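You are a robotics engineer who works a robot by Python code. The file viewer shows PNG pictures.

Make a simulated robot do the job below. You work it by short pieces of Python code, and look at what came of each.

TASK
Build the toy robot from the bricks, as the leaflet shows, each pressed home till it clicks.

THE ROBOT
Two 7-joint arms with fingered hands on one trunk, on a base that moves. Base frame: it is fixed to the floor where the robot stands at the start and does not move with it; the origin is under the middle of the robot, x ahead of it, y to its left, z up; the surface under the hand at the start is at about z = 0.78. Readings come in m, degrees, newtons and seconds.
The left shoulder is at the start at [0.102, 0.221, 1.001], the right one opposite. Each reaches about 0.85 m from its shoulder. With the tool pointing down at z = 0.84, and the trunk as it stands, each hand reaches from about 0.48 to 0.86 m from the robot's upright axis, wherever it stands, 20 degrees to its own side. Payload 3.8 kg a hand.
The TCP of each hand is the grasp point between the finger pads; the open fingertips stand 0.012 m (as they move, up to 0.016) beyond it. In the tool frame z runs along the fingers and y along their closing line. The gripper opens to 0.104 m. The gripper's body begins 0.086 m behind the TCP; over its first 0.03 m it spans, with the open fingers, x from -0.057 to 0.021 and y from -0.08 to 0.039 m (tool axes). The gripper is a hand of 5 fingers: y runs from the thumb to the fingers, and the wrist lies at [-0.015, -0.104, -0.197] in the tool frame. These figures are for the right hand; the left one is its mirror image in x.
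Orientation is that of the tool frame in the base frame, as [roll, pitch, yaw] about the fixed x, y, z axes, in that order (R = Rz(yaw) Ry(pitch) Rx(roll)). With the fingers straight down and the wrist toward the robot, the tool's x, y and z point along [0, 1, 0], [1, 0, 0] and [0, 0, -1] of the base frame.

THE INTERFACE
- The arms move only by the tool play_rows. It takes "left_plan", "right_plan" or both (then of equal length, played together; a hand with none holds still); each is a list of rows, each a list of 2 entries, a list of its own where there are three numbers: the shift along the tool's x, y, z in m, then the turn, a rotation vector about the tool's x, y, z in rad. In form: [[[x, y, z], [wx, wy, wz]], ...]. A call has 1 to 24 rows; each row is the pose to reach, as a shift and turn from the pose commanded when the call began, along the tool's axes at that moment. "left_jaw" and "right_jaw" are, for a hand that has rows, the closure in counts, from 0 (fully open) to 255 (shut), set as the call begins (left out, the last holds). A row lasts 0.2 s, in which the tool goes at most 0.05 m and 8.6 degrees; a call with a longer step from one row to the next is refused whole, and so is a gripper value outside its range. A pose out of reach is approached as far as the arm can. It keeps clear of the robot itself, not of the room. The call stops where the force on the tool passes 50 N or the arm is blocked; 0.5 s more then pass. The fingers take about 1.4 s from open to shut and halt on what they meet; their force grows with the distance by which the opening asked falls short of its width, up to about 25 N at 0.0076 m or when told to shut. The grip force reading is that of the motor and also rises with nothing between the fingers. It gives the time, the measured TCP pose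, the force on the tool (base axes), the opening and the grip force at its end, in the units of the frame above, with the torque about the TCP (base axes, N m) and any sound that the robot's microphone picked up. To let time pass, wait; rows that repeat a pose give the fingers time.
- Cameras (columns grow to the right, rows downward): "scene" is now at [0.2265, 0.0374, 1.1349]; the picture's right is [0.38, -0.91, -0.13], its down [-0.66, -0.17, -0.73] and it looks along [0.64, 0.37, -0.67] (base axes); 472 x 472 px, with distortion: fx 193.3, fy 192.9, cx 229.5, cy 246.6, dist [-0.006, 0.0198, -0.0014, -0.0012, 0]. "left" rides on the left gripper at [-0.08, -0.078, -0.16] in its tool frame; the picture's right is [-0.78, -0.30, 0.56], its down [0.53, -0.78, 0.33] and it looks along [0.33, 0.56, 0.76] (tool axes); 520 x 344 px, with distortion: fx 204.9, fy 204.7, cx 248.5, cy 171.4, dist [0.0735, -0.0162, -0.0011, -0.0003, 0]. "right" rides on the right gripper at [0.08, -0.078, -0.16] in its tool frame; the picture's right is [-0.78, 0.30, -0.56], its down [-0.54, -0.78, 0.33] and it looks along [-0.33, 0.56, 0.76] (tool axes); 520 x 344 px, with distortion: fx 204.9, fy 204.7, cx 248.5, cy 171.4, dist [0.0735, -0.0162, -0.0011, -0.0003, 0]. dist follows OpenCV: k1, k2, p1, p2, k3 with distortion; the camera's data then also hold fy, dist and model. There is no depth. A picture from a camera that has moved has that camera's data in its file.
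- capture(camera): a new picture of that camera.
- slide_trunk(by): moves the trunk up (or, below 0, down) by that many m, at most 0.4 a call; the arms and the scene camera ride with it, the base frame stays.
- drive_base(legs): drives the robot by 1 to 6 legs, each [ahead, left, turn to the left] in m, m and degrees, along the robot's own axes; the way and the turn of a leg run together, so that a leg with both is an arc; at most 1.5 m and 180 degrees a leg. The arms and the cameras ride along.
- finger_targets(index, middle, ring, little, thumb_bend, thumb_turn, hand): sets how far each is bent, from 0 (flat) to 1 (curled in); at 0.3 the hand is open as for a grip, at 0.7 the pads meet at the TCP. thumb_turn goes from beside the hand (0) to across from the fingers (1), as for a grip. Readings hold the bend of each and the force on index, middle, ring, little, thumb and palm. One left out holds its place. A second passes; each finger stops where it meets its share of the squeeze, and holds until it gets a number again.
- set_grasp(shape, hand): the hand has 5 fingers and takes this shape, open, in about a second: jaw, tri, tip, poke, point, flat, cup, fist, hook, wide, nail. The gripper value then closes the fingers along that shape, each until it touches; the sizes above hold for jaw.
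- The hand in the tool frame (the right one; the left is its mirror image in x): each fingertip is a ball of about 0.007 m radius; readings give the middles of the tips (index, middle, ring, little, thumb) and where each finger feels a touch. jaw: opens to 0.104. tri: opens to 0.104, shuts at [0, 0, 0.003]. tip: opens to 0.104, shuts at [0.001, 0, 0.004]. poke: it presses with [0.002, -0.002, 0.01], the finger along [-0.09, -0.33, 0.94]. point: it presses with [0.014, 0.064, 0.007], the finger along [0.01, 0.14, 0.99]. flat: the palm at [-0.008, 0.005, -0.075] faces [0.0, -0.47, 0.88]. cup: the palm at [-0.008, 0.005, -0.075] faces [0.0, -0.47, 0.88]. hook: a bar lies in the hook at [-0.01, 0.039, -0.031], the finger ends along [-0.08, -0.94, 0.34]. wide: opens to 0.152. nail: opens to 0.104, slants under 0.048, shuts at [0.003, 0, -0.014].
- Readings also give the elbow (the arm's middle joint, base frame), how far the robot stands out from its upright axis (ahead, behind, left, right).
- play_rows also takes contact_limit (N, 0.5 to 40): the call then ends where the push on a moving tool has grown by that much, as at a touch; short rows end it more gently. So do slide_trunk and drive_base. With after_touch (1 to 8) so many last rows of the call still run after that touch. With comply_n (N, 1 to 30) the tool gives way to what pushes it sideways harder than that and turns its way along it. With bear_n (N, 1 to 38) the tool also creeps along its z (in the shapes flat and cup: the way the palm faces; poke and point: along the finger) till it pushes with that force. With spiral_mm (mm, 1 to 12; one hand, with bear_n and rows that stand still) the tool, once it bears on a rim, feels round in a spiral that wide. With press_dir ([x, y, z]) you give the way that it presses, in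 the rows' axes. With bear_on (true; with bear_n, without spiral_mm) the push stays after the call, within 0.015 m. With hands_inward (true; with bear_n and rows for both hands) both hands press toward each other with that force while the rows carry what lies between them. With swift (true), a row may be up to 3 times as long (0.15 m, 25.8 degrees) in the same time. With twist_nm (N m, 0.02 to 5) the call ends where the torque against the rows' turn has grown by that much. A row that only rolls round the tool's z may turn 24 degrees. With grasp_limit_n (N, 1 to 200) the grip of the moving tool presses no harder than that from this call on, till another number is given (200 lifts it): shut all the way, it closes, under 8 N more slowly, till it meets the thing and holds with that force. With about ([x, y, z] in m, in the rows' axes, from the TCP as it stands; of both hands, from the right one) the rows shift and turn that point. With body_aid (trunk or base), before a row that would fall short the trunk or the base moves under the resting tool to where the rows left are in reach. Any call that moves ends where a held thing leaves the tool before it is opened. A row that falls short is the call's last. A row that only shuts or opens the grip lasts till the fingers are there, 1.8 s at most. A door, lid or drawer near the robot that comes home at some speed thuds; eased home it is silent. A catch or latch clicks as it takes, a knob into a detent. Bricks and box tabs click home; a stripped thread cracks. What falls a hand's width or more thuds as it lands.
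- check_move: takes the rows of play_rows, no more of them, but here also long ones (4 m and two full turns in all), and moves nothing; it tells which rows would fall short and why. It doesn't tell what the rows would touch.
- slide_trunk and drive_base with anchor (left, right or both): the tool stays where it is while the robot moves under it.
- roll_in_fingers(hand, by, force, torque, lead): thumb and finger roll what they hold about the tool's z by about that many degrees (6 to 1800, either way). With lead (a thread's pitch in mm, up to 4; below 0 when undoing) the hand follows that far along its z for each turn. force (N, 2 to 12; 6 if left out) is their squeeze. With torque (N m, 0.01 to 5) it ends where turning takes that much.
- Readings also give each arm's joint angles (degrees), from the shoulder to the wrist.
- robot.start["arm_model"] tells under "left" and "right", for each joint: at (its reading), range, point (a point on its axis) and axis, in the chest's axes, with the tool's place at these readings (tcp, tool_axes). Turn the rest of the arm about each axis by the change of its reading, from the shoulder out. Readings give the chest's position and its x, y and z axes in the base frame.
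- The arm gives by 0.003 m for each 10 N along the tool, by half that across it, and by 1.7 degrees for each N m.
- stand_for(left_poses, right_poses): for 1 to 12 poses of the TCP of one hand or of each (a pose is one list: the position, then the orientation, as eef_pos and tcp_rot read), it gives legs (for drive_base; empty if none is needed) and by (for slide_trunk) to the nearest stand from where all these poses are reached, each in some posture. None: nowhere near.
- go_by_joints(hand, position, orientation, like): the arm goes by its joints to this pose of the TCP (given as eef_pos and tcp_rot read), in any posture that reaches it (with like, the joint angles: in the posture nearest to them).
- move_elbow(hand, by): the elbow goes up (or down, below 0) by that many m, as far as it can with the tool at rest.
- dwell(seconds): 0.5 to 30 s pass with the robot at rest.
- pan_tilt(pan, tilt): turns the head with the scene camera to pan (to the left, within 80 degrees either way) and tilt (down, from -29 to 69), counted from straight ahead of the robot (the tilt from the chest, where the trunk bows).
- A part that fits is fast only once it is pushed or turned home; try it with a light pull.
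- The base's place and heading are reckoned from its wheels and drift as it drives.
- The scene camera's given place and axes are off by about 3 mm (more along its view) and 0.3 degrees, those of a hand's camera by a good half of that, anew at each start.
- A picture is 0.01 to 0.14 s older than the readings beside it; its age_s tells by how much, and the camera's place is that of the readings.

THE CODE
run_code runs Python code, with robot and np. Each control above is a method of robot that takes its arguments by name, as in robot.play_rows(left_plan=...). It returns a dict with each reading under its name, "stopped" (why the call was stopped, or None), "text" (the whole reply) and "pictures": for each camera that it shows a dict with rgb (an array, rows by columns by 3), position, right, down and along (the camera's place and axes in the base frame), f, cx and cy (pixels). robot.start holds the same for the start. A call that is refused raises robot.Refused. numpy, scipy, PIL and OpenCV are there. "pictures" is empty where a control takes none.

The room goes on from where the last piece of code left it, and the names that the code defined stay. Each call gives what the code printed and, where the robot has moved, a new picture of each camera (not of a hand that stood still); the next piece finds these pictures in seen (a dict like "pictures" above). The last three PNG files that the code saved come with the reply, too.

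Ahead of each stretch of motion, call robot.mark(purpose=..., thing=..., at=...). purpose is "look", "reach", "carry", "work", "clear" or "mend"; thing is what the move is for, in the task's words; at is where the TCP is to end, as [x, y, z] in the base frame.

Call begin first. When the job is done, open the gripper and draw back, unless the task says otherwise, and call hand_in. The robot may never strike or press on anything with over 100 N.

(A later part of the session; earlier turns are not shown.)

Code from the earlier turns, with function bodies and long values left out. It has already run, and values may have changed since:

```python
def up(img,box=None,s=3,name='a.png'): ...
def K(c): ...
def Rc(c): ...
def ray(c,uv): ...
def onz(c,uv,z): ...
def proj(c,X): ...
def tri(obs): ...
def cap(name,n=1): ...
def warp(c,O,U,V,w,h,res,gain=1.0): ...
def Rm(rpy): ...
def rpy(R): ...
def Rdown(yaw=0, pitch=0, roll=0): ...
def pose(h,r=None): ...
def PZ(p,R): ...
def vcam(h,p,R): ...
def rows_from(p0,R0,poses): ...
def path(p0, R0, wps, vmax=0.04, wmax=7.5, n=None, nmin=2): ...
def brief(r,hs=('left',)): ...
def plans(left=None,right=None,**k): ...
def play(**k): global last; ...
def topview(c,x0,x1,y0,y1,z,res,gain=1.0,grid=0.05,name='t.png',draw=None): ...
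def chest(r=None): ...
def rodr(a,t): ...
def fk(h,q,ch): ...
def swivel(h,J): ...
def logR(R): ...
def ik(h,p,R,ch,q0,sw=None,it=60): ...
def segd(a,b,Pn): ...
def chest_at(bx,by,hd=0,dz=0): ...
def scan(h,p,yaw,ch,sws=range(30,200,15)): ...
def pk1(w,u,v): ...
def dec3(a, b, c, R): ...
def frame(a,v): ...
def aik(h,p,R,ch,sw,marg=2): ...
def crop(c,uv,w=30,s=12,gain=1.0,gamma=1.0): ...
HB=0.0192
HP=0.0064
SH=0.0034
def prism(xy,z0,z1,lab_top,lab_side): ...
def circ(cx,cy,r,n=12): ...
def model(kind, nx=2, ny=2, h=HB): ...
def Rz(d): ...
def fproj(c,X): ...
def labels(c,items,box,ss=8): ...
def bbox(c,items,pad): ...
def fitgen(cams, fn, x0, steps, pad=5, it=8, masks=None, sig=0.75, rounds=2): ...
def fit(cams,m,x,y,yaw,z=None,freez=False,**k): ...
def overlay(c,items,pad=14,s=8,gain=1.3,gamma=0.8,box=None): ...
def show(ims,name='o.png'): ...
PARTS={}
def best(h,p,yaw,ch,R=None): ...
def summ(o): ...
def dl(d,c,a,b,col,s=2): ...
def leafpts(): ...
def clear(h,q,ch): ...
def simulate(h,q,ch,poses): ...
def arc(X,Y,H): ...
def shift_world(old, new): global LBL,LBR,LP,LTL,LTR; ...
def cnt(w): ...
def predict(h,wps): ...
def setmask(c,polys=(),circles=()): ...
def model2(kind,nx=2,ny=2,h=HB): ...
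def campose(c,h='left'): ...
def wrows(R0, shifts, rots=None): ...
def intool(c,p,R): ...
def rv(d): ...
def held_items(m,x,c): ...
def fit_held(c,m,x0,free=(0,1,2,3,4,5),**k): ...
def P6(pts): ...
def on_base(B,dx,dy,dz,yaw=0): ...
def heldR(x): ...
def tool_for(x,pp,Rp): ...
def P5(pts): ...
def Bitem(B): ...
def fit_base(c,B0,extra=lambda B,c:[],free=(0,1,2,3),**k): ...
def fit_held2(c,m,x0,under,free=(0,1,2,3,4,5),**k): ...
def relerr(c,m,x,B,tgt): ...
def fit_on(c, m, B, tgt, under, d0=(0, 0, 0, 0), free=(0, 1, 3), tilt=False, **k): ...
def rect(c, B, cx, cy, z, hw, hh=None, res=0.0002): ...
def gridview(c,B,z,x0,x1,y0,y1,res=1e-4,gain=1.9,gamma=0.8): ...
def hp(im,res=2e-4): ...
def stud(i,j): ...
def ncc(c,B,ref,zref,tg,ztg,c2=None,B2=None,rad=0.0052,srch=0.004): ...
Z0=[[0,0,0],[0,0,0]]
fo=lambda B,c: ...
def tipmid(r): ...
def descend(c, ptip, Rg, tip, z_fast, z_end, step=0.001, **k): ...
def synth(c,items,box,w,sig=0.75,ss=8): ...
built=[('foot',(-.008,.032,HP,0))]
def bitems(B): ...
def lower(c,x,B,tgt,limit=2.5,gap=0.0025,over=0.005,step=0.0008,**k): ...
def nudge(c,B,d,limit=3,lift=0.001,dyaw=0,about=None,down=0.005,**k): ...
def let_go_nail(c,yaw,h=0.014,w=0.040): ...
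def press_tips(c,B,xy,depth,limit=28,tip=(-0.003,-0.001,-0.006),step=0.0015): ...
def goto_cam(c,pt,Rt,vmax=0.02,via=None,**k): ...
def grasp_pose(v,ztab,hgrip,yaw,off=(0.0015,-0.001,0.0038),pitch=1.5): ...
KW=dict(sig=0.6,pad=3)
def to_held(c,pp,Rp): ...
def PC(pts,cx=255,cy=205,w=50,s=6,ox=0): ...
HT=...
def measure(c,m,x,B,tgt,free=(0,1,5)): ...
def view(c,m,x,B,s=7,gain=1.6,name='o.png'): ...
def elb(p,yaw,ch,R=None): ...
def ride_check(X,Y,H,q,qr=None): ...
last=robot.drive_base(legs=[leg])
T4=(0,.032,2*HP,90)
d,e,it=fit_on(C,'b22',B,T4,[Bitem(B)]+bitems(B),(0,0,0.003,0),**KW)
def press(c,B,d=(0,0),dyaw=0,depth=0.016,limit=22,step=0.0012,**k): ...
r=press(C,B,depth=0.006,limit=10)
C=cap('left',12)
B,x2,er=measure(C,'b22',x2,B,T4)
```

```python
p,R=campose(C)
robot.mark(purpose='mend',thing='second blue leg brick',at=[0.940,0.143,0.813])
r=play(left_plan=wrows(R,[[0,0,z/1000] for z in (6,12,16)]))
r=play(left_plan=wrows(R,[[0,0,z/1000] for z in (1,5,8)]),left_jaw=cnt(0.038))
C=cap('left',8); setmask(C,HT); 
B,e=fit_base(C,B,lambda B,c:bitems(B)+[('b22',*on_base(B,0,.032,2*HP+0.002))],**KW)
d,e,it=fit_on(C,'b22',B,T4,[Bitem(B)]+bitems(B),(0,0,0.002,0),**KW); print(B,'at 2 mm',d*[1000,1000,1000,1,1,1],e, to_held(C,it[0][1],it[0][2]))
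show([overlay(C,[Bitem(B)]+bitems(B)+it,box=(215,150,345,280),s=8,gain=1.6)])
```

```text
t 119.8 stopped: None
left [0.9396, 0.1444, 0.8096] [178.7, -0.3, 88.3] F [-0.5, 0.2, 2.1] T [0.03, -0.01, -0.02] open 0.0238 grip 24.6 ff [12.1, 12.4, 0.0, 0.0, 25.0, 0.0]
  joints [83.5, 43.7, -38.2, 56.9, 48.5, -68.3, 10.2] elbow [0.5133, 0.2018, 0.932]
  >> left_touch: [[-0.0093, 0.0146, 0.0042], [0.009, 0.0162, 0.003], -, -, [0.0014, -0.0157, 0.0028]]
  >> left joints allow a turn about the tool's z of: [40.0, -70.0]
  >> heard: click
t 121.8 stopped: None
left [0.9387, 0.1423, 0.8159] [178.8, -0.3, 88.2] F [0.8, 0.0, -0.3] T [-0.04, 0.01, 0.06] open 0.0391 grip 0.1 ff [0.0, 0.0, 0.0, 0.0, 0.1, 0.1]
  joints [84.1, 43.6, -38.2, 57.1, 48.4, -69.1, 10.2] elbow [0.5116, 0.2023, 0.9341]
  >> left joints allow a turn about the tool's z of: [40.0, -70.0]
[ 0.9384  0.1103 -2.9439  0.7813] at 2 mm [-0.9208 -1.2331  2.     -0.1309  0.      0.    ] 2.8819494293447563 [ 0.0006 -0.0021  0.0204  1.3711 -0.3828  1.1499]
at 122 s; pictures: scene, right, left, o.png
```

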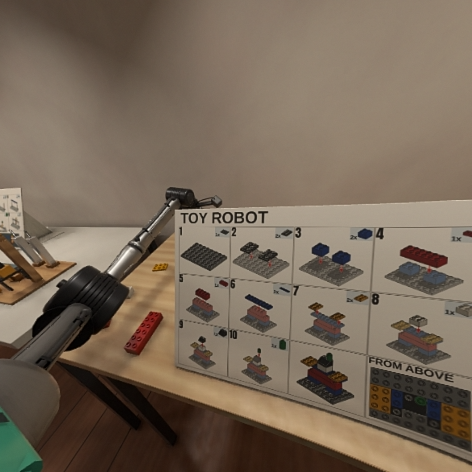

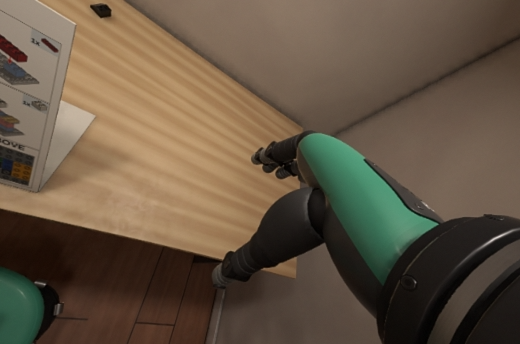

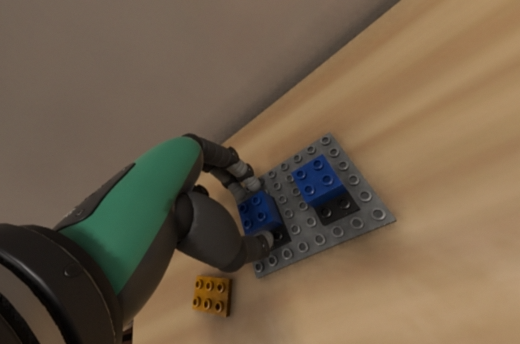

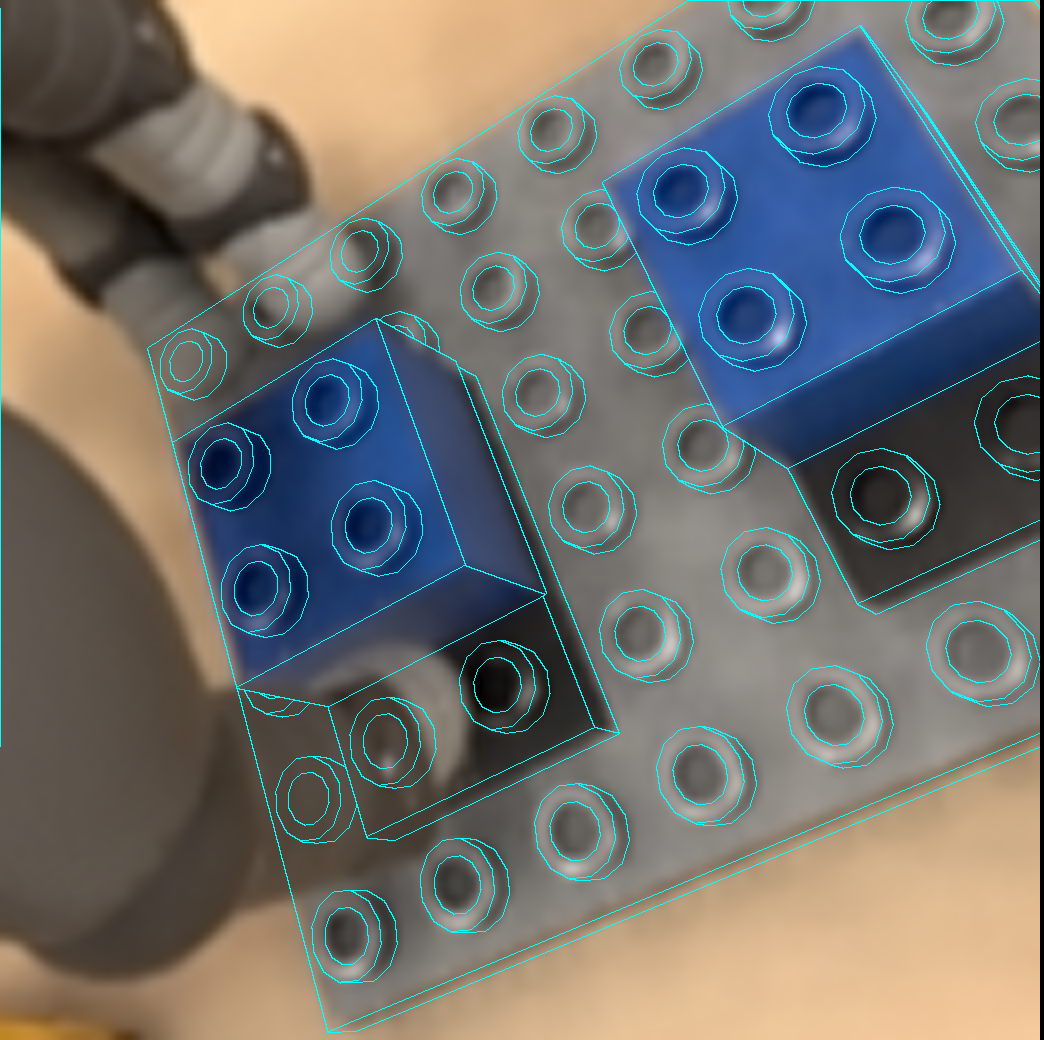

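```python
d,e,it=fit_on(C,'b22',B,T4,[Bitem(B)]+bitems(B),(0,0,0,0),**KW); print('at 0 mm',d*[1000,1000,1000,1,1,1],e)
assert np.hypot(d[0],d[1])<0.0006
built.append(('b22',T4)); BASE=B.copy()
v=PARTS['r6'][1]; pt,Rt=grasp_pose(v,0.782,0.0135,v[2]); print(v,pt)
p,R=campose(C)
via=[(p+[-0.003,0.002,0.032],R),(np.array([0.80,0.17,0.865]),Rdown(-55,1.3)),(np.array([0.62,0.185,0.862]),Rdown(-88,1.4))]
tgt=pt+[0,0,0.035]
predict('left',via+[(tgt,Rt),(pt,Rt)])
robot.mark(purpose='reach',thing='long red brick',at=list(pt))
r=goto_cam(C,tgt,Rt,vmax=0.04,via=via,left_jaw=cnt(0.050)); print(clear('left',r['left_joint angles'],chest()))
C=cap('left',10); HO2=[[(0,120),(200,125),(260,165),(260,186),(232,198),(222,205),(245,238),(275,232),(285,285),(0,344)]]; setmask(C,HO2)
w,e=fit([C],'r6',*v,z=0.782,pad=4,sig=0.9); w,e=fit([C],'r6',*w,z=0.782,freez=True,**KW); print(w,e)
show([overlay(C,[('r6',w[[0,1,3]],Rz(w[2]))],14,7)])
```

```text
at 0 mm [ 0.0075 -0.1731  0.     -0.207   0.      0.    ] 2.7407844399207977
[  0.5505   0.1755 -90.556 ] [0.549  0.1746 0.7993]
ok True min gaps [208. 162. 138.  78. 114.  76.  92.  51.] q end [ 50. 122. -52. 118. 151. -62. -97.] swivel 121
t 126.2 stopped: None
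left [0.5477, 0.1751, 0.8369] [178.4, 0.3, -0.4] F [0.0, -0.1, -0.2] T [0.0, -0.02, 0.04] open 0.0491 grip 0.0 ff [0.0, 0.0, 0.0, 0.0, 0.1, 0.0]
  joints [59.0, 121.2, -52.3, 117.2, 148.6, -69.3, -90.4] elbow [0.2511, 0.332, 1.1182]
  >> left joints allow a turn about the tool's z of: [60.0, -60.0]
[0.208  0.253  0.283  0.3926 0.2055 0.0786 0.193  0.0511]
[  0.5517   0.1758 -90.3243   0.782 ] 4.915325149005956
at 126 s; pictures: scene, left, o.png
```

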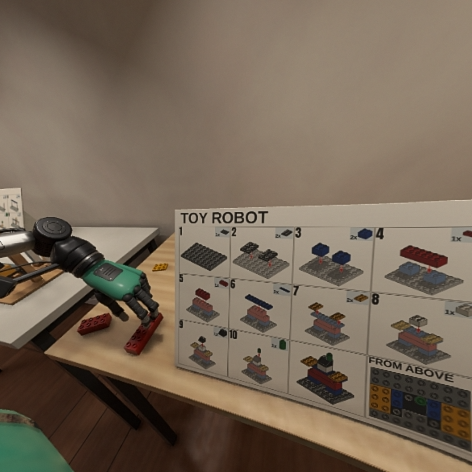

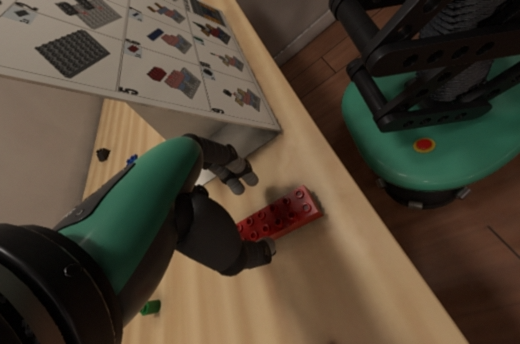

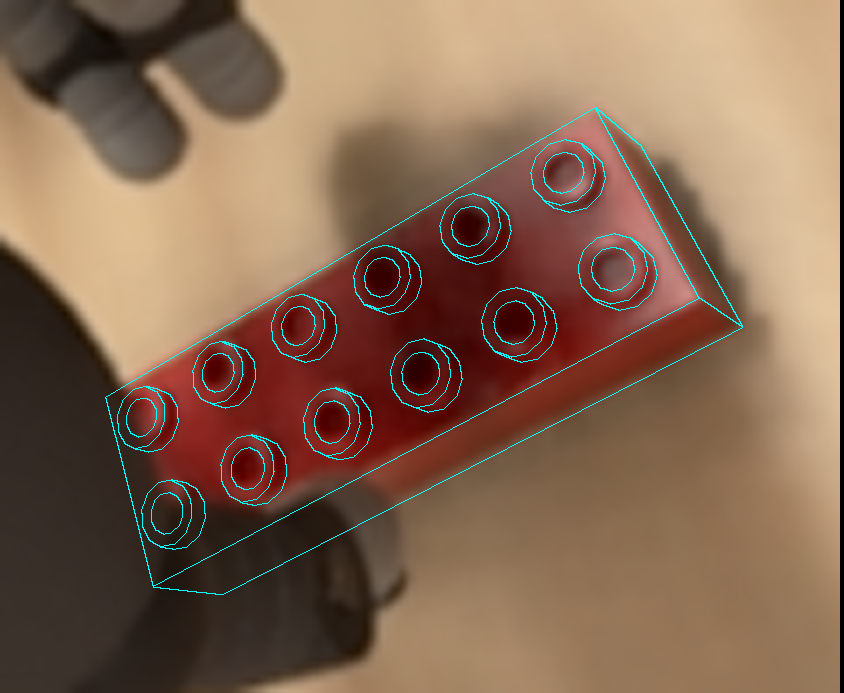

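```python
pt,Rt=grasp_pose(w,0.782,0.0135,w[2],off=(0.0005,-0.0008,0.0038))
r=goto_cam(C,pt,Rt,vmax=0.012); print(r['left_fingertips'])
Cg=cap('left',8); setmask(Cg,HO2)
vg,e=fit([Cg],'r6',*w[:3],z=0.782,freez=True,**KW); xg=to_held(Cg,vg[[0,1,3]],Rz(vg[2])); print(vg,e,xg)
assert abs(xg[0]-0.0005)<0.004 and abs(xg[1]+0.001)<0.005
r=play(left_plan=[Z0],left_jaw=255); print(r['left_fingertips'])
C=cap('left',10); setmask(C,HT)
x,e=fit_held(C,'r6',xg,free=(0,1,5),**KW); print(x,e); print(fit_held(C,'r6',x,**KW))
show([overlay(C,held_items('r6',x,C),14,7)])
```

```text
t 127.7 stopped: None
left [0.5482, 0.1743, 0.7972] [178.6, 0.1, -0.4] F [0.7, 0.4, -0.5] T [0.01, -0.04, -0.01] open 0.0491 grip 0.2 ff [0.0, 0.0, 0.1, 0.0, 0.0, 0.1]
  joints [57.9, 118.6, -56.8, 117.5, 145.9, -64.3, -93.0] elbow [0.2587, 0.3347, 1.1037]
  >> left joints allow a turn about the tool's z of: [80.0, -70.0]
[[-0.0091, 0.0317, 0.0043], [0.0085, 0.032, 0.004], [0.0245, -0.0076, -0.0559], [0.035, -0.0068, -0.0617], [-0.0005, -0.0331, 0.0023]]
[  0.5507   0.1761 -90.171    0.7818] 4.625844719741033 [ 0.0009 -0.0019  0.0165  1.3862  0.039  89.7384]
t 129.9 stopped: None
left [0.5501, 0.1732, 0.7977] [178.6, 0.1, -0.3] F [1.2, 0.3, 0.9] T [-0.05, -0.01, -0.02] open 0.0229 grip 25.3 ff [13.0, 9.5, 0.0, 0.0, 22.8, 0.0]
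  joints [57.8, 118.4, -56.6, 117.5, 145.8, -64.3, -92.7] elbow [0.2631, 0.3352, 1.1054]
  >> left_mean force: [0.0, 0.1, 0.26]
  >> left_touch: [[-0.008, 0.0139, 0.0033], [0.0082, 0.014, 0.0029], -, -, [-0.0001, -0.0176, 0.0028]]
  >> right_mean force: [-0.05, 0.14, -0.11]
  >> left joints allow a turn about the tool's z of: [80.0, -70.0]
[[-0.0083, 0.0177, 0.0045], [0.0082, 0.0189, 0.0034], [0.025, -0.0065, -0.0634], [0.0354, -0.0069, -0.068], [0.0004, -0.0223, 0.0026]]
[ 0.0014 -0.0034  0.0165  1.3862  0.039  91.1645] 4.733847782479021
(array([ 0.0012, -0.0042,  0.0157,  2.6256, -0.0016, 91.1881]), np.float64(4.69408282217824))
at 130 s; pictures: scene, left, o.png
```

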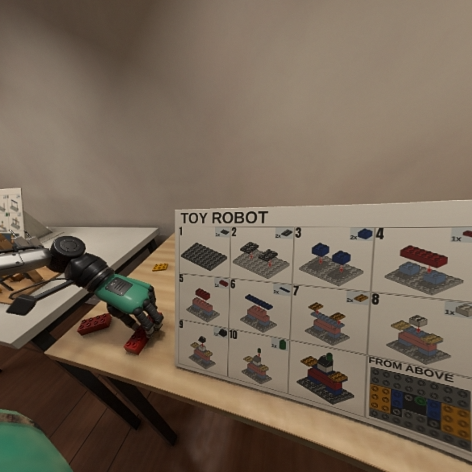

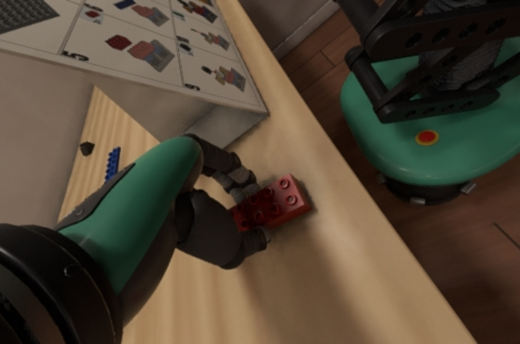

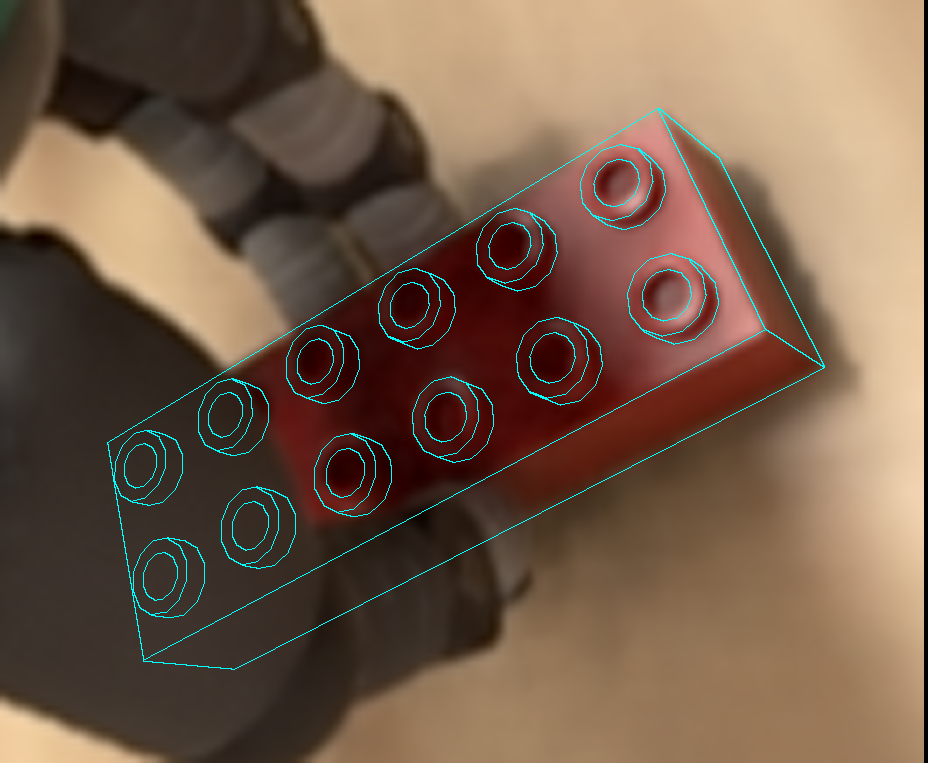

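```python
xh=x; T5=(0,0,2*HP+HB,0)
def hover(m,xh,T,h=0.006): return tool_for(xh,*on_base(BASE,T[0],T[1],T[2]+SH+h,T[3]))
pt,Rt=hover('r6',xh,T5); print(pt,rpy(Rt))
p,R=campose(C)
via=[(p+[0.006,0.004,0.04],R),(np.array([0.64,0.185,0.868]),Rdown(-86,1.3)),(np.array([0.80,0.16,0.878]),Rdown(-50,1.3)),(pt+[-0.02,0.004,0.03],Rdown(-8,1.3)),(pt+[0,0,0.009],Rt)]
predict('left',via+[(pt,Rt)])
robot.mark(purpose='carry',thing='long red brick',at=list(pt-[0,0,0.008]))
r=goto_cam(C,pt,Rt,vmax=0.038,via=via); print(r['left_fingertips'],clear('left',r['left_joint angles'],chest()))
C=cap('left',12); setmask(C,HT); print(campose(C)[0])
B,x2,er=measure(C,'r6',xh,BASE,T5); view(C,'r6',x2,B,s=9)
```

```text
[0.9414 0.1088 0.8393] [178.6138   0.039   88.2201]
ok True min gaps [208. 159. 128.  65.  96.  76.  72.  54.] q end [ 88.  41. -41.  58.  48. -72.  14.] swivel 52
t 133.9 stopped: None
left [0.9433, 0.1108, 0.8368] [178.6, 0.3, 88.6] F [0.2, -0.7, 0.9] T [-0.01, -0.02, 0.01] open 0.0218 grip 25.0 ff [13.7, 9.4, 0.1, 0.0, 23.1, 0.0]
  joints [87.5, 41.3, -40.7, 57.1, 47.7, -71.0, 13.7] elbow [0.5203, 0.1887, 0.9438]
  >> left_touch: [[-0.0098, 0.0134, 0.0035], [0.0084, 0.014, 0.0032], -, -, [-0.0001, -0.0184, 0.0036]]
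  >> left joints allow a turn about the tool's z of: [40.0, -70.0]
[[-0.0094, 0.0176, 0.0034], [0.0083, 0.0181, 0.0035], [0.0253, -0.0052, -0.0649], [0.0371, -0.0061, -0.0698], [0.0006, -0.0234, 0.0026]] [0.2087 0.1592 0.1271 0.0644 0.0974 0.1457 0.1655 0.2466]
[0.9433 0.1095 0.839 ]
B [ 0.9373  0.11   -2.842   0.782 ] 4.51 held [-0.26   -3.6631 16.4696  1.3862  0.039  93.6827] 3.95 
  err mm [ 2.7535 -0.6757  8.4169] deg [-0.2788 -0.0981 -2.3399]
at 134 s; pictures: scene, left, o.png
```

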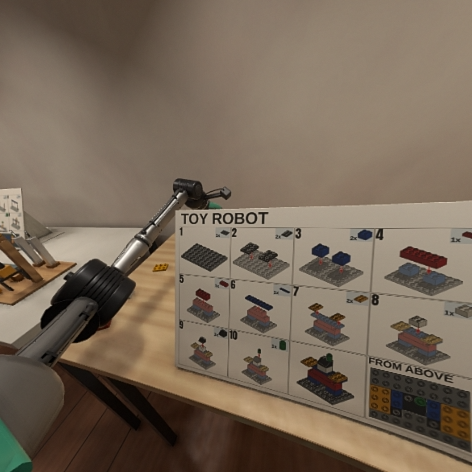

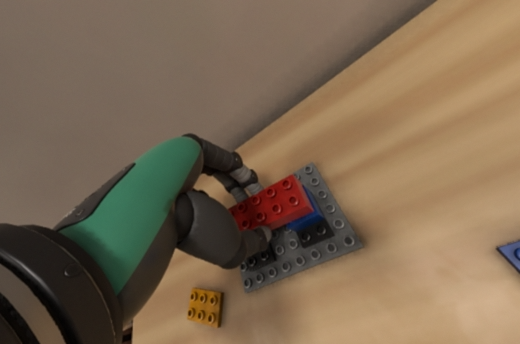

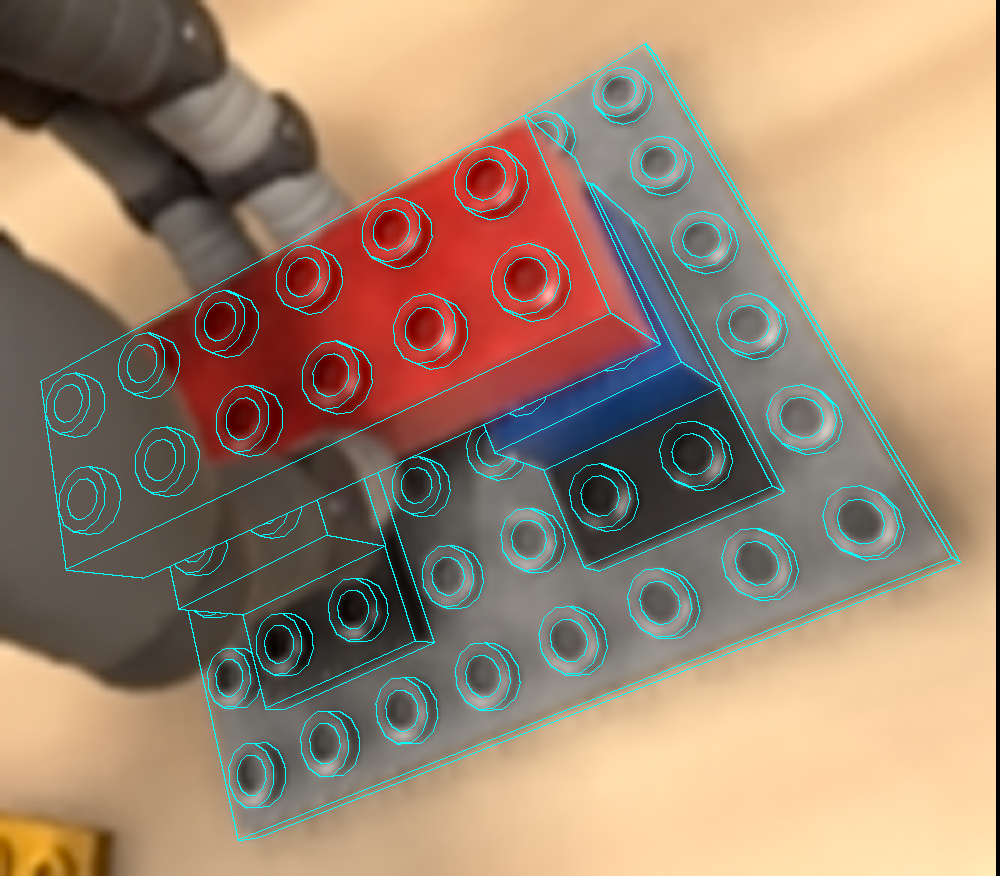

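```python
x6,e=fit_held2(C,'r6',x2,[Bitem(B)]+bitems(B),**KW); print(x6,e,relerr(C,'r6',x6,B,T5))
robot.mark(purpose='work',thing='long red brick',at=[0.941,0.110,0.828])
r=lower(C,x2,B,T5); C=cap('left',12); setmask(C,HT)
B,x2,er=measure(C,'r6',x2,B,T5)
d,e,it=fit_on(C,'r6',B,T5,[Bitem(B)]+bitems(B),(er[0][0]/1000,er[0][1]/1000,0.003,er[1][2]),**KW); print('at 3 mm',d*[1000,1000,1000,1,1,1],e)
print(fit_on(C,'r6',B,T5,[Bitem(B)]+bitems(B),d,free=range(6),**KW)[0]*[1000,1000,1000,1,1,1])
```

```text
[ 0.0008 -0.0034  0.017   1.7093  1.8504 93.0375] 3.627147274993258 (array([2.9687, 0.3771, 7.9365]), array([ 1.5183,  0.2957, -1.6723]))
t 135.6 stopped: stopped in row 6 (left hand): the force on the tool changed by as much as was asked; the commanded pose now lies on the row's line, as far along as the tool got
left [0.9377, 0.1134, 0.834] [178.6, 0.0, 90.9] F [-0.2, 0.6, 1.7] T [-0.04, 0.01, 0.01] open 0.0211 grip 25.0 ff [16.3, 8.2, 0.0, 0.1, 24.2, 0.0]
  joints [86.4, 42.0, -41.0, 59.4, 46.0, -71.7, 17.4] elbow [0.5185, 0.1901, 0.9379]
  >> left_touch: [[-0.0102, 0.0129, 0.0037], [0.0087, 0.0131, 0.0032], -, -, [-0.0021, -0.0178, 0.0028]]
  >> left joints allow a turn about the tool's z of: [40.0, -70.0]
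  >> stopped in row 6 (left hand): the force on the tool changed by as much as was asked; the commanded pose now lies on the row's line, as far along as the tool got
B [ 0.9371  0.1118 -2.8684  0.7819] 4.48 held [-0.3953 -3.624  16.4696  1.3862  0.039  89.0569] 3.5 
  err mm [-1.0818  0.3377  4.45  ] deg [ 0.0003 -0.0048  4.5794]
at 3 mm [-0.4663  0.8395  3.      4.666   0.      0.    ] 3.4964561845311874
[-0.6737  0.6778  3.6412  4.6906  0.096  -0.1445]
at 136 s; pictures: scene, left
```

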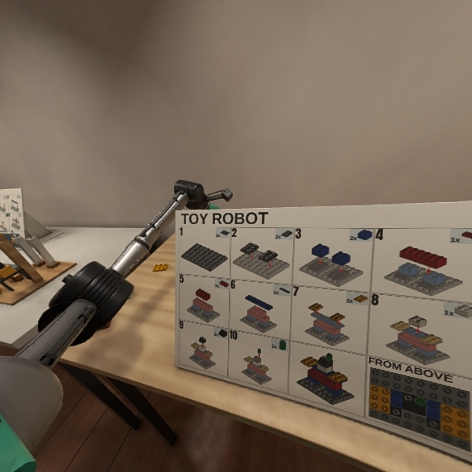

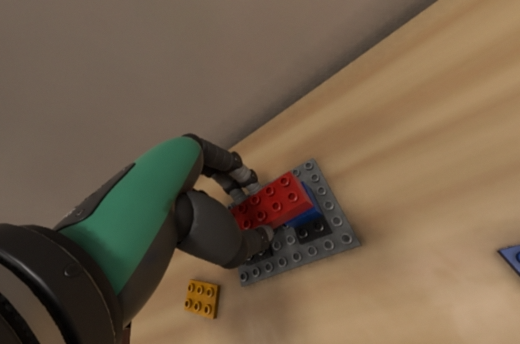

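```python
print(last['left_fingertips'],last['left_bend']); view(C,'r6',x2,B,s=9)
C2=cap('left',6); setmask(C2,HT); print(np.abs(C2['f32']-C['f32'])[170:240,230:310].mean())
```

```text
[[-0.0094, 0.0176, 0.0034], [0.0092, 0.0177, 0.0034], [0.0253, -0.0052, -0.0649], [0.0371, -0.0061, -0.0698], [-0.0021, -0.0227, 0.0027]] [0.62, 0.62, 1.0, 1.0, 0.58, 1.0]
0.550377
at 136 s; pictures: o.png
```

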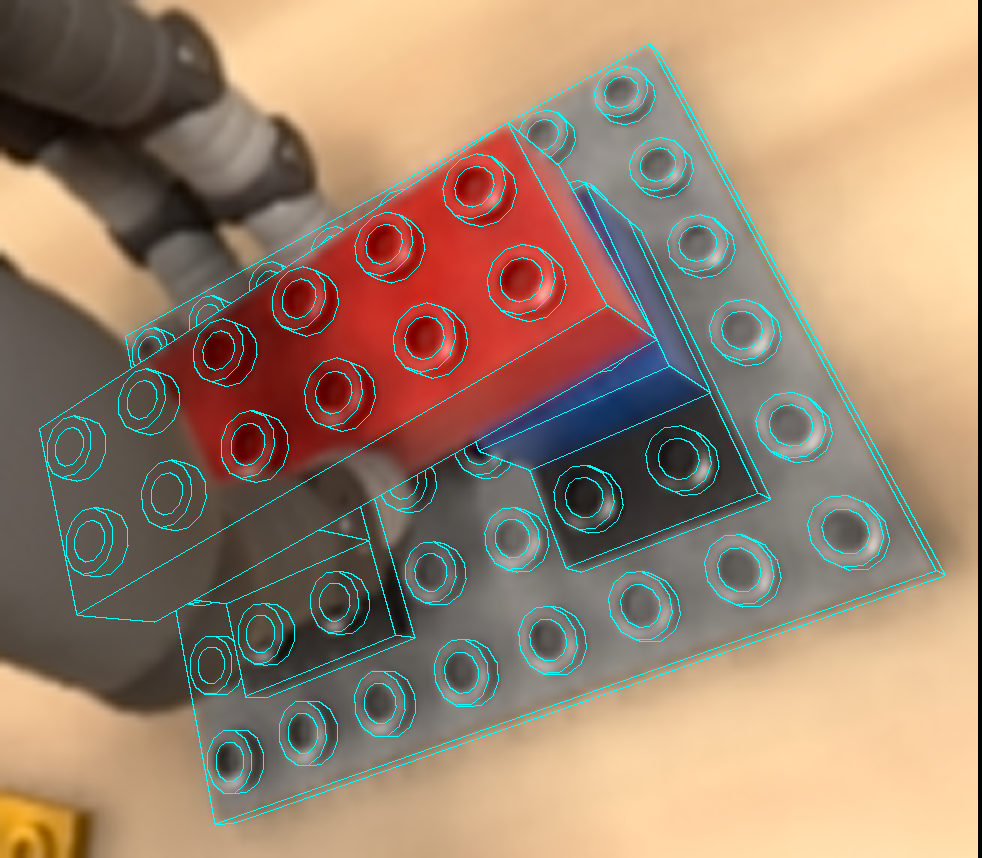

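```python
def nudge(c,B,d,dyaw=0,about=None,limit=2.5,lift=0.0015,down=0.004,**k):
    p,R=campose(c); lat=Rz(B[2])@[d[0],d[1],0]; Rn=Rz(dyaw)@R
    if about is not None: lat=lat+R@about-Rn@about
    ps=[(p+[0,0,lift],R),(p+lat*.5+[0,0,lift],Rz(dyaw/2)@R),(p+lat+[0,0,lift],Rn)]+[(p+lat+[0,0,z],Rn) for z in np.arange(lift-0.0007,-down,-0.0007)]
    return play(left_plan=rows_from(p,R,ps[:24]),contact_limit=limit,**k)
def measure_touch(c,m,x,B,T,h=0.0033):
    B,x2,er=measure(c,m,x,B,T)
    d,e,it=fit_on(c,m,B,T,[Bitem(B)]+bitems(B),(er[0][0]/1000,er[0][1]/1000,h,er[1][2]),**KW); print('  level at %.1f mm'%(h*1000),d*[1000,1000,1000,1,1,1],round(e,2))
    return B,x2,d
r=nudge(C,B,(0.0006,-0.0007),-4.6,x2[:3],lift=0.002); print(r['left_fingertips'])
C=cap('left',12); setmask(C,HT)
B,x2,d=measure_touch(C,'r6',x2,B,T5)
print(fit_on(C,'r6',B,T5,[Bitem(B)]+bitems(B),d,free=range(6),**KW)[0]*[1000,1000,1000,1,1,1])
```

```text
t 138.0 stopped: stopped in row 9 (left hand): the force on the tool changed by as much as was asked; the commanded pose now lies on the row's line, as far along as the tool got
left [0.9395, 0.1122, 0.834] [178.6, -0.2, 86.3] F [0.5, -0.1, 1.3] T [0.0, -0.02, 0.01] open 0.0206 grip 25.4 ff [15.3, 9.6, 0.0, 0.1, 24.8, 0.1]
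  joints [86.6, 41.8, -40.1, 57.9, 48.8, -70.9, 11.3] elbow [0.519, 0.191, 0.9401]
  >> left_touch: [[-0.0099, 0.0134, 0.0032], [0.0094, 0.0142, 0.0042], -, -, [0.0003, -0.018, 0.0034]]
  >> left joints allow a turn about the tool's z of: [40.0, -70.0]
  >> stopped in row 9 (left hand): the force on the tool changed by as much as was asked; the commanded pose now lies on the row's line, as far along as the tool got
[[-0.0094, 0.0176, 0.0034], [0.0091, 0.0183, 0.004], [0.0253, -0.0052, -0.0649], [0.0371, -0.0061, -0.0698], [0.0, -0.0224, 0.0037]]
B [ 0.937   0.1121 -2.8875  0.7823] 4.53 held [ 0.5506 -3.3736 16.4696  1.3862  0.039  93.0035] 3.29 
  err mm [-0.1883  0.9492  4.5492] deg [ 0.2022  0.1001 -3.8836]
  level at 3.3 mm [ 0.4773  1.2007  3.3    -4.0319  0.      0.    ] 3.32
[-0.1014  1.0227  4.0421 -3.9225  0.042   0.49  ]
at 138 s; pictures: scene, left
```

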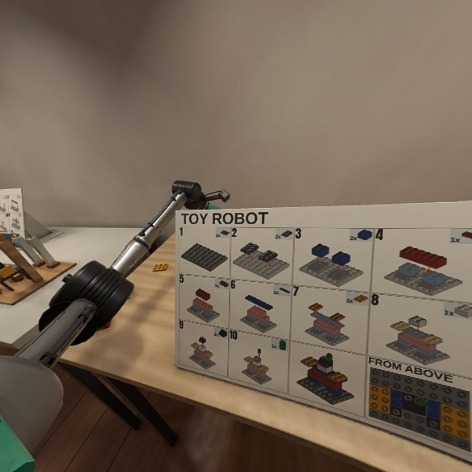

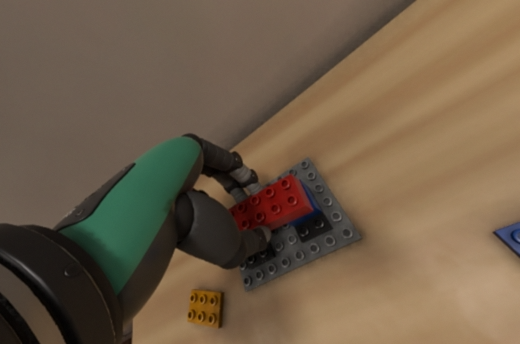

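```python
p,R=campose(C); lat=Rz(B[2])@[-0.0002,-0.001,0]
ps=[(p+[0,0,0.0005],R),(p+[0,0,0.0015],R)]+[(p+lat*f+R@x2[:3]-Rz(2.3*f)@R@x2[:3]+[0,0,0.002],Rz(2.3*f)@R) for f in (0.33,0.67,1,1)]
r=play(left_plan=rows_from(p,R,ps),grasp_limit_n=10); print(r['left_fingertips'])
C=cap('left',12); setmask(C,HT)
B,x2,er=measure(C,'r6',x2,B,T5)
x6,e=fit_held2(C,'r6',x2,[Bitem(B)]+bitems(B),**KW); print(x6,e,relerr(C,'r6',x6,B,T5))
```

```text
t 139.3 stopped: None
left [0.9394, 0.1114, 0.8367] [178.8, -0.1, 88.6] F [-0.2, -0.2, -0.3] T [-0.04, 0.0, -0.01] open 0.0245 grip 10.4 ff [7.2, 2.7, 0.0, 0.1, 9.9, 0.0]
  joints [86.7, 41.7, -40.5, 58.6, 47.2, -71.7, 14.3] elbow [0.5236, 0.1917, 0.9397]
  >> left_touch: [[-0.0095, 0.012, 0.0042], [0.0086, 0.0134, 0.0033], -, -, [-0.0007, -0.0176, 0.0027]]
  >> left joints allow a turn about the tool's z of: [40.0, -70.0]
[[-0.0099, 0.0169, 0.0041], [0.0092, 0.019, 0.0043], [0.0253, -0.0052, -0.0649], [0.0371, -0.0061, -0.0698], [-0.0013, -0.0237, 0.0028]]
B [ 0.9375  0.1118 -2.862   0.7821] 3.95 held [-0.0017 -3.8661 16.4696  1.3862  0.039  91.6616] 3.4 
  err mm [-0.9905 -1.302   6.4002] deg [ 0.2128  0.1748 -0.3327]
[ 0.0006 -0.004   0.0171  2.5164  0.7911 91.3431] 3.295232456229641 (array([-1.1198, -0.7042,  5.757 ]), array([ 0.9388,  1.3216, -0.0045]))
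at 139 s; pictures: scene, left
```

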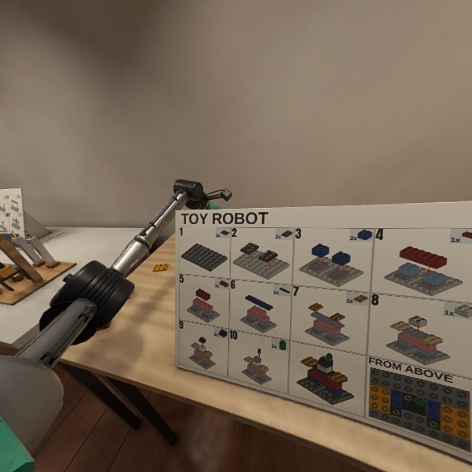

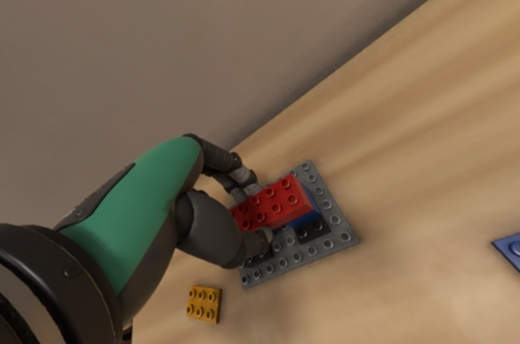

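```python
lat=Rz(B[2])@[0.0005,0.0006,0]; p,R=campose(C)
r=play(left_plan=wrows(R,[lat+[0,0,-z/1000] for z in (0.8,1.6,2.4,3.1,3.8,4.5,5.2,5.9,6.6,7.3,8)]),contact_limit=3); print(r['left_fingertips'])
C=cap('left',12); setmask(C,HT); x2[2]=0.0175
B,x2,d=measure_touch(C,'r6',x2,B,T5)
print(fit_on(C,'r6',B,T5,[Bitem(B)]+bitems(B),d,free=range(6),**KW)[0]*[1000,1000,1000,1,1,1])
```

```text
t 141.4 stopped: stopped in row 8 (left hand): the force on the tool changed by as much as was asked; the commanded pose now lies on the row's line, as far along as the tool got
left [0.941, 0.1114, 0.8346] [178.8, -0.1, 88.6] F [0.0, 0.3, 2.0] T [-0.01, 0.01, 0.0] open 0.0241 grip 10.1 ff [7.1, 2.0, 0.1, 0.0, 9.7, 0.1]
  joints [86.6, 41.5, -40.4, 58.1, 47.1, -71.3, 14.1] elbow [0.5212, 0.1923, 0.9396]
  >> left_touch: [[-0.0083, 0.0126, 0.0042], [0.0092, 0.0132, 0.0038], -, -, [-0.0002, -0.0186, 0.0036]]
  >> left joints allow a turn about the tool's z of: [40.0, -70.0]
  >> stopped in row 8 (left hand): the force on the tool changed by as much as was asked; the commanded pose now lies on the row's line, as far along as the tool got
[[-0.0099, 0.0169, 0.0041], [0.0077, 0.0185, 0.0038], [0.0253, -0.0052, -0.0649], [0.0371, -0.0061, -0.0698], [-0.0001, -0.0236, 0.0031]]
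B [ 0.9362  0.113  -3.4768  0.7819] 3.96 held [ 0.7809 -3.5087 17.5     1.3862  0.039  92.0826] 3.26 
  err mm [ 0.2669 -0.0663  2.8539] deg [ 0.1784  0.114  -0.1448]
  level at 3.3 mm [ 0.0918 -0.2935  3.3    -0.2453  0.      0.    ] 3.29
[-0.1547 -0.1533  3.5624 -0.0282  0.607   0.3719]
at 141 s; pictures: scene
```

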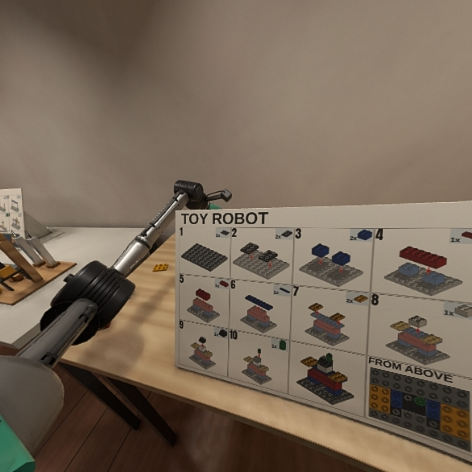

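```python
r=press(C,B,depth=0.0225,limit=26,step=0.0015,grasp_limit_n=200); print(r['left_fingertips'])
C=cap('left',12); setmask(C,HT)
B,e=fit_base(C,B,lambda B,c:bitems(B)+[('r6',*on_base(B,*T5))],**KW)
d,e,it=fit_on(C,'r6',B,T5,[Bitem(B)]+bitems(B),**KW); print(B,'seated?',d*[1000,1000,1000,1,1,1],e)
```

```text
t 144.8 stopped: None
left [0.9398, 0.1105, 0.8266] [177.6, 0.1, 88.7] F [-0.9, 1.8, 23.0] T [0.01, 0.09, 0.0] open 0.0212 grip 24.7 ff [14.8, 13.5, 0.0, 0.1, 29.0, 0.1]
  joints [85.0, 41.7, -40.0, 58.7, 46.7, -69.4, 14.7] elbow [0.5163, 0.1903, 0.9354]
  >> left_touch: [[-0.0087, 0.0131, 0.0032], [0.0091, 0.0142, 0.0031], -, -, [0.001, -0.0183, 0.003]]
  >> left joints allow a turn about the tool's z of: [40.0, -70.0]
  >> heard: click
[[-0.0081, 0.017, 0.004], [0.0092, 0.0177, 0.0033], [0.0253, -0.0052, -0.0649], [0.0371, -0.0061, -0.0698], [0.0011, -0.0231, 0.0027]]
[ 0.9383  0.1117 -3.7014  0.7814] seated? [-0.1273 -0.1395  0.     -0.0935  0.      0.    ] 3.264562118933441
at 145 s; pictures: scene, right, left
```

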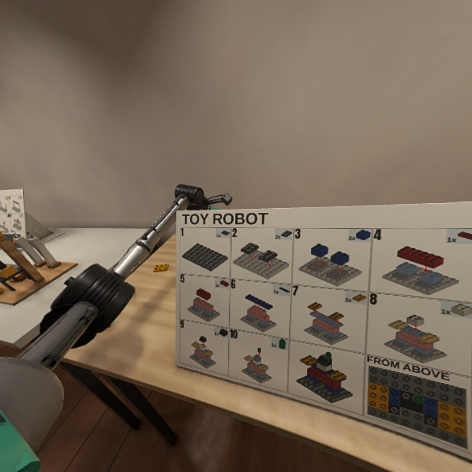

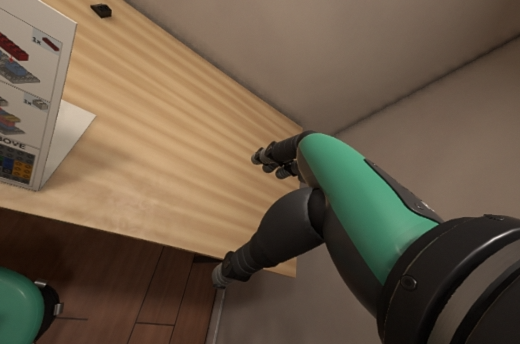

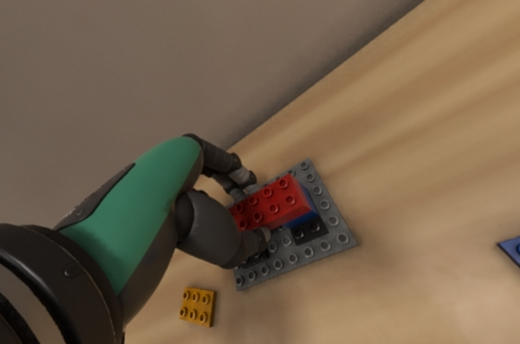

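```python
built.append(('r6',T5)); BASE=B.copy()
pc=np.array([0.941,0.1114,0.8121]); Rcm=Rm([178.8,-0.1,88.6])
v=PARTS['r4'][1]; pt,Rt=grasp_pose(v,0.780,0.0135,v[2],off=(0.0005,-0.0008,0.0038)); tgt=pt+[0,0,0.035]; print(v,pt)
wp=[(np.array([0.939,0.114,0.868]),Rcm),(np.array([0.82,0.27,0.875]),Rdown(8,1.3)),(np.array([0.63,0.335,0.86]),Rdown(26,1.4)),(tgt,Rt)]
predict('left',wp+[(pt,Rt)])
ps=[(pc+[0,0,0.007],Rcm),(pc+[0,0,0.015],Rcm)]+path(pc+[0,0,0.015],Rcm,wp,vmax=0.04)
rows=rows_from(pc,Rcm,ps); print(len(rows)); print(robot.check_move(left_plan=rows+rows_from(pc,Rcm,[(pt,Rt)]))['text'])
```

```text
[ 0.5465  0.3248 30.0111] [0.5474 0.3247 0.7973]
ok True min gaps [212. 163. 127.  65.  93. 140. 118. 199.] q end [ 66. 141. -74. 136.  63. -35.  68.] swivel 124
19
every row is in reach
left fingertips at the last pose, as now bent (base frame): [[0.565, 0.327, 0.791], [0.558, 0.342, 0.792], [0.528, 0.343, 0.859], [0.521, 0.353, 0.864], [0.526, 0.315, 0.791]]
at 145 s; pictures: scene
```

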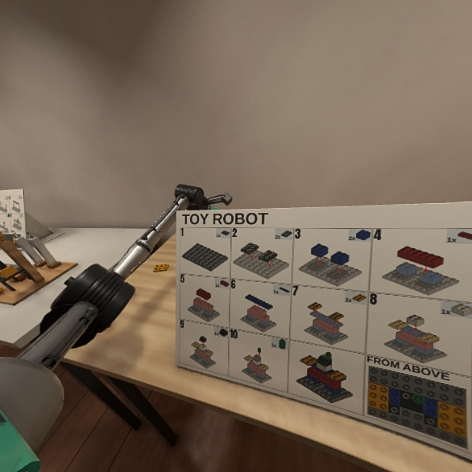

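```python
robot.mark(purpose='reach',thing='short red brick',at=list(pt))
r=play(left_plan=rows,left_jaw=cnt(0.048)); print(clear('left',r['left_joint angles'],chest()))
C=cap('left',10); setmask(C,HO2)
w,e=fit([C],'r4',*v,z=0.782,pad=4,sig=0.9); w,e=fit([C],'r4',*w,z=0.782,freez=True,**KW); print(w,e)
show([overlay(C,[('r4',w[[0,1,3]],Rz(w[2]))],14,8)])
```

```text
t 149.0 stopped: None
left [0.5452, 0.324, 0.8287] [178.4, 0.3, 120.0] F [0.2, 0.0, -0.5] T [0.02, 0.03, 0.0] open 0.0478 grip 0.1 ff [0.0, 0.0, 0.1, 0.0, 0.1, 0.0]
  joints [76.9, 143.2, -73.0, 136.8, 72.2, -42.1, 55.8] elbow [0.1301, 0.2913, 1.1255]
  >> left joints allow a turn about the tool's z of: [210.0, -120.0]
[0.2082 0.2532 0.2832 0.4658 0.2481 0.2057 0.1365 0.1982]
[ 0.5463  0.3234 29.6884  0.7813] 6.32850958371182
at 149 s; pictures: scene, right, left, o.png
```

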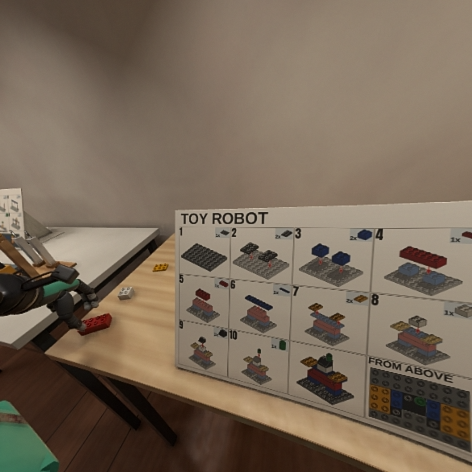

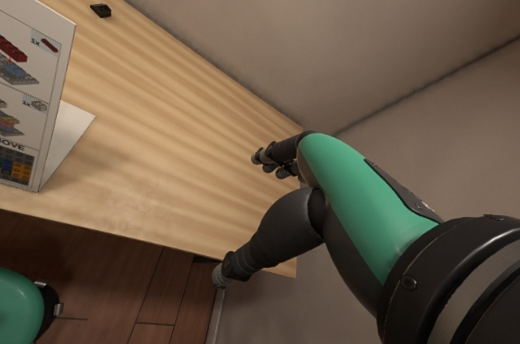

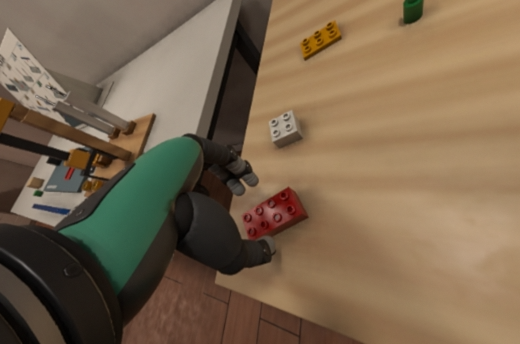

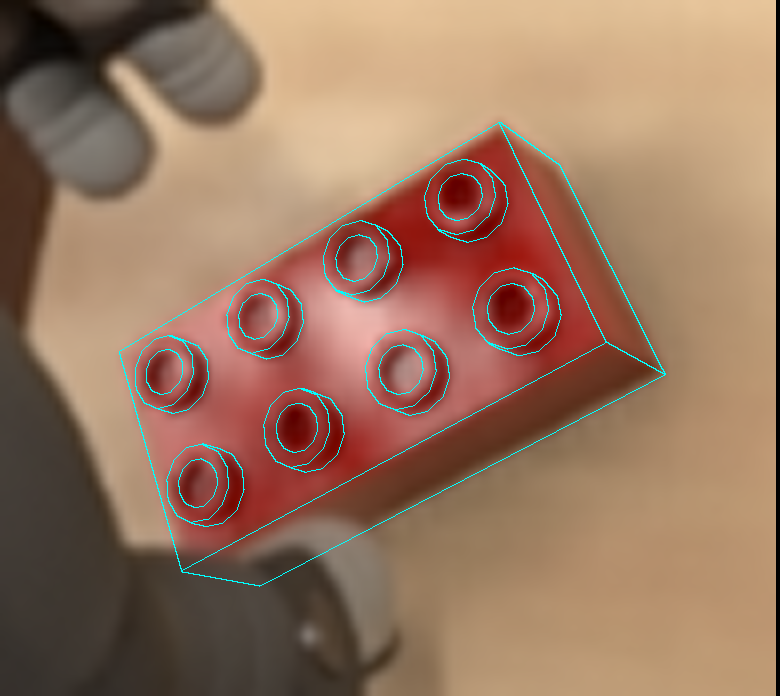

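```python
pt,Rt=grasp_pose(w,0.7815,0.0135,w[2],off=(0.0005,-0.0008,0.0038))
r=goto_cam(C,pt,Rt,vmax=0.012)
Cg=cap('left',8); setmask(Cg,HO2)
vg,e=fit([Cg],'r4',*w[:3],z=0.782,freez=True,**KW); xg=to_held(Cg,vg[[0,1,3]],Rz(vg[2])); print(vg,e,xg)
for n in ('white','yel2'):
    m,v=PARTS[n]; u,e=fit([C],m,*v[:3],z=0.7815,**KW); print(n,u,u-v[:3]); PARTS[n]=(m,u)
assert abs(xg[0]-0.0005)<0.004 and abs(xg[1]+0.001)<0.005
r=play(left_plan=[Z0],left_jaw=255,grasp_limit_n=10); print(r['left_fingertips'])
C=cap('left',10); setmask(C,HT)
x,e=fit_held(C,'r4',xg,free=(0,1,5),**KW); print(x,e); print(fit_held(C,'r4',x,**KW))
```

```text
t 150.2 stopped: None
left [0.5489, 0.3242, 0.7994] [178.4, -0.3, 119.9] F [-0.2, -0.6, 0.5] T [0.02, -0.02, -0.02] open 0.0478 grip 0.1 ff [0.1, 0.0, 0.0, 0.0, 0.0, 0.0]
  joints [76.3, 139.7, -77.5, 136.5, 63.6, -40.9, 61.8] elbow [0.1408, 0.3002, 1.1212]
  >> left joints allow a turn about the tool's z of: [20.0, -120.0]
[ 0.5474  0.3241 30.2499  0.781 ] 4.122314384527946 [ 0.0006 -0.0024  0.0191  1.6538 -0.2637 89.5153]
white [ 0.6521  0.3185 15.7955] [-0.0006 -0.001  -0.1159]
yel2 [  0.7837   0.2854 -76.7777] [-0.0023 -0.0024 -0.6488]
t 151.9 stopped: None
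left [0.5491, 0.3242, 0.7991] [178.4, -0.3, 119.9] F [-0.8, -1.0, 0.1] T [-0.01, -0.01, 0.01] open 0.0267 grip 10.2 ff [4.6, 4.5, 0.1, 0.0, 8.9, 0.1]
  joints [76.3, 139.7, -77.5, 136.4, 63.5, -40.9, 61.9] elbow [0.1408, 0.3002, 1.1212]
  >> left_mean force: [-0.15, 0.0, -0.02]
  >> left_touch: [[-0.0092, 0.0154, 0.0044], [0.0081, 0.015, 0.0041], -, -, [0.0002, -0.0166, 0.0034]]
  >> right_mean force: [-0.16, -0.15, -0.18]
  >> left joints allow a turn about the tool's z of: [20.0, -120.0]
[[-0.0095, 0.0199, 0.0041], [0.0078, 0.0198, 0.0034], [0.0253, -0.0072, -0.0613], [0.036, -0.0068, -0.0668], [0.0003, -0.0214, 0.0033]]
[ 0.0008 -0.0013  0.0191  1.6538 -0.2637 89.6532] 4.455651676785357
(array([ 0.0011, -0.002 ,  0.0186,  2.9407,  1.1506, 89.0583]), np.float64(4.28623175204627))
at 152 s; pictures: scene, left
```

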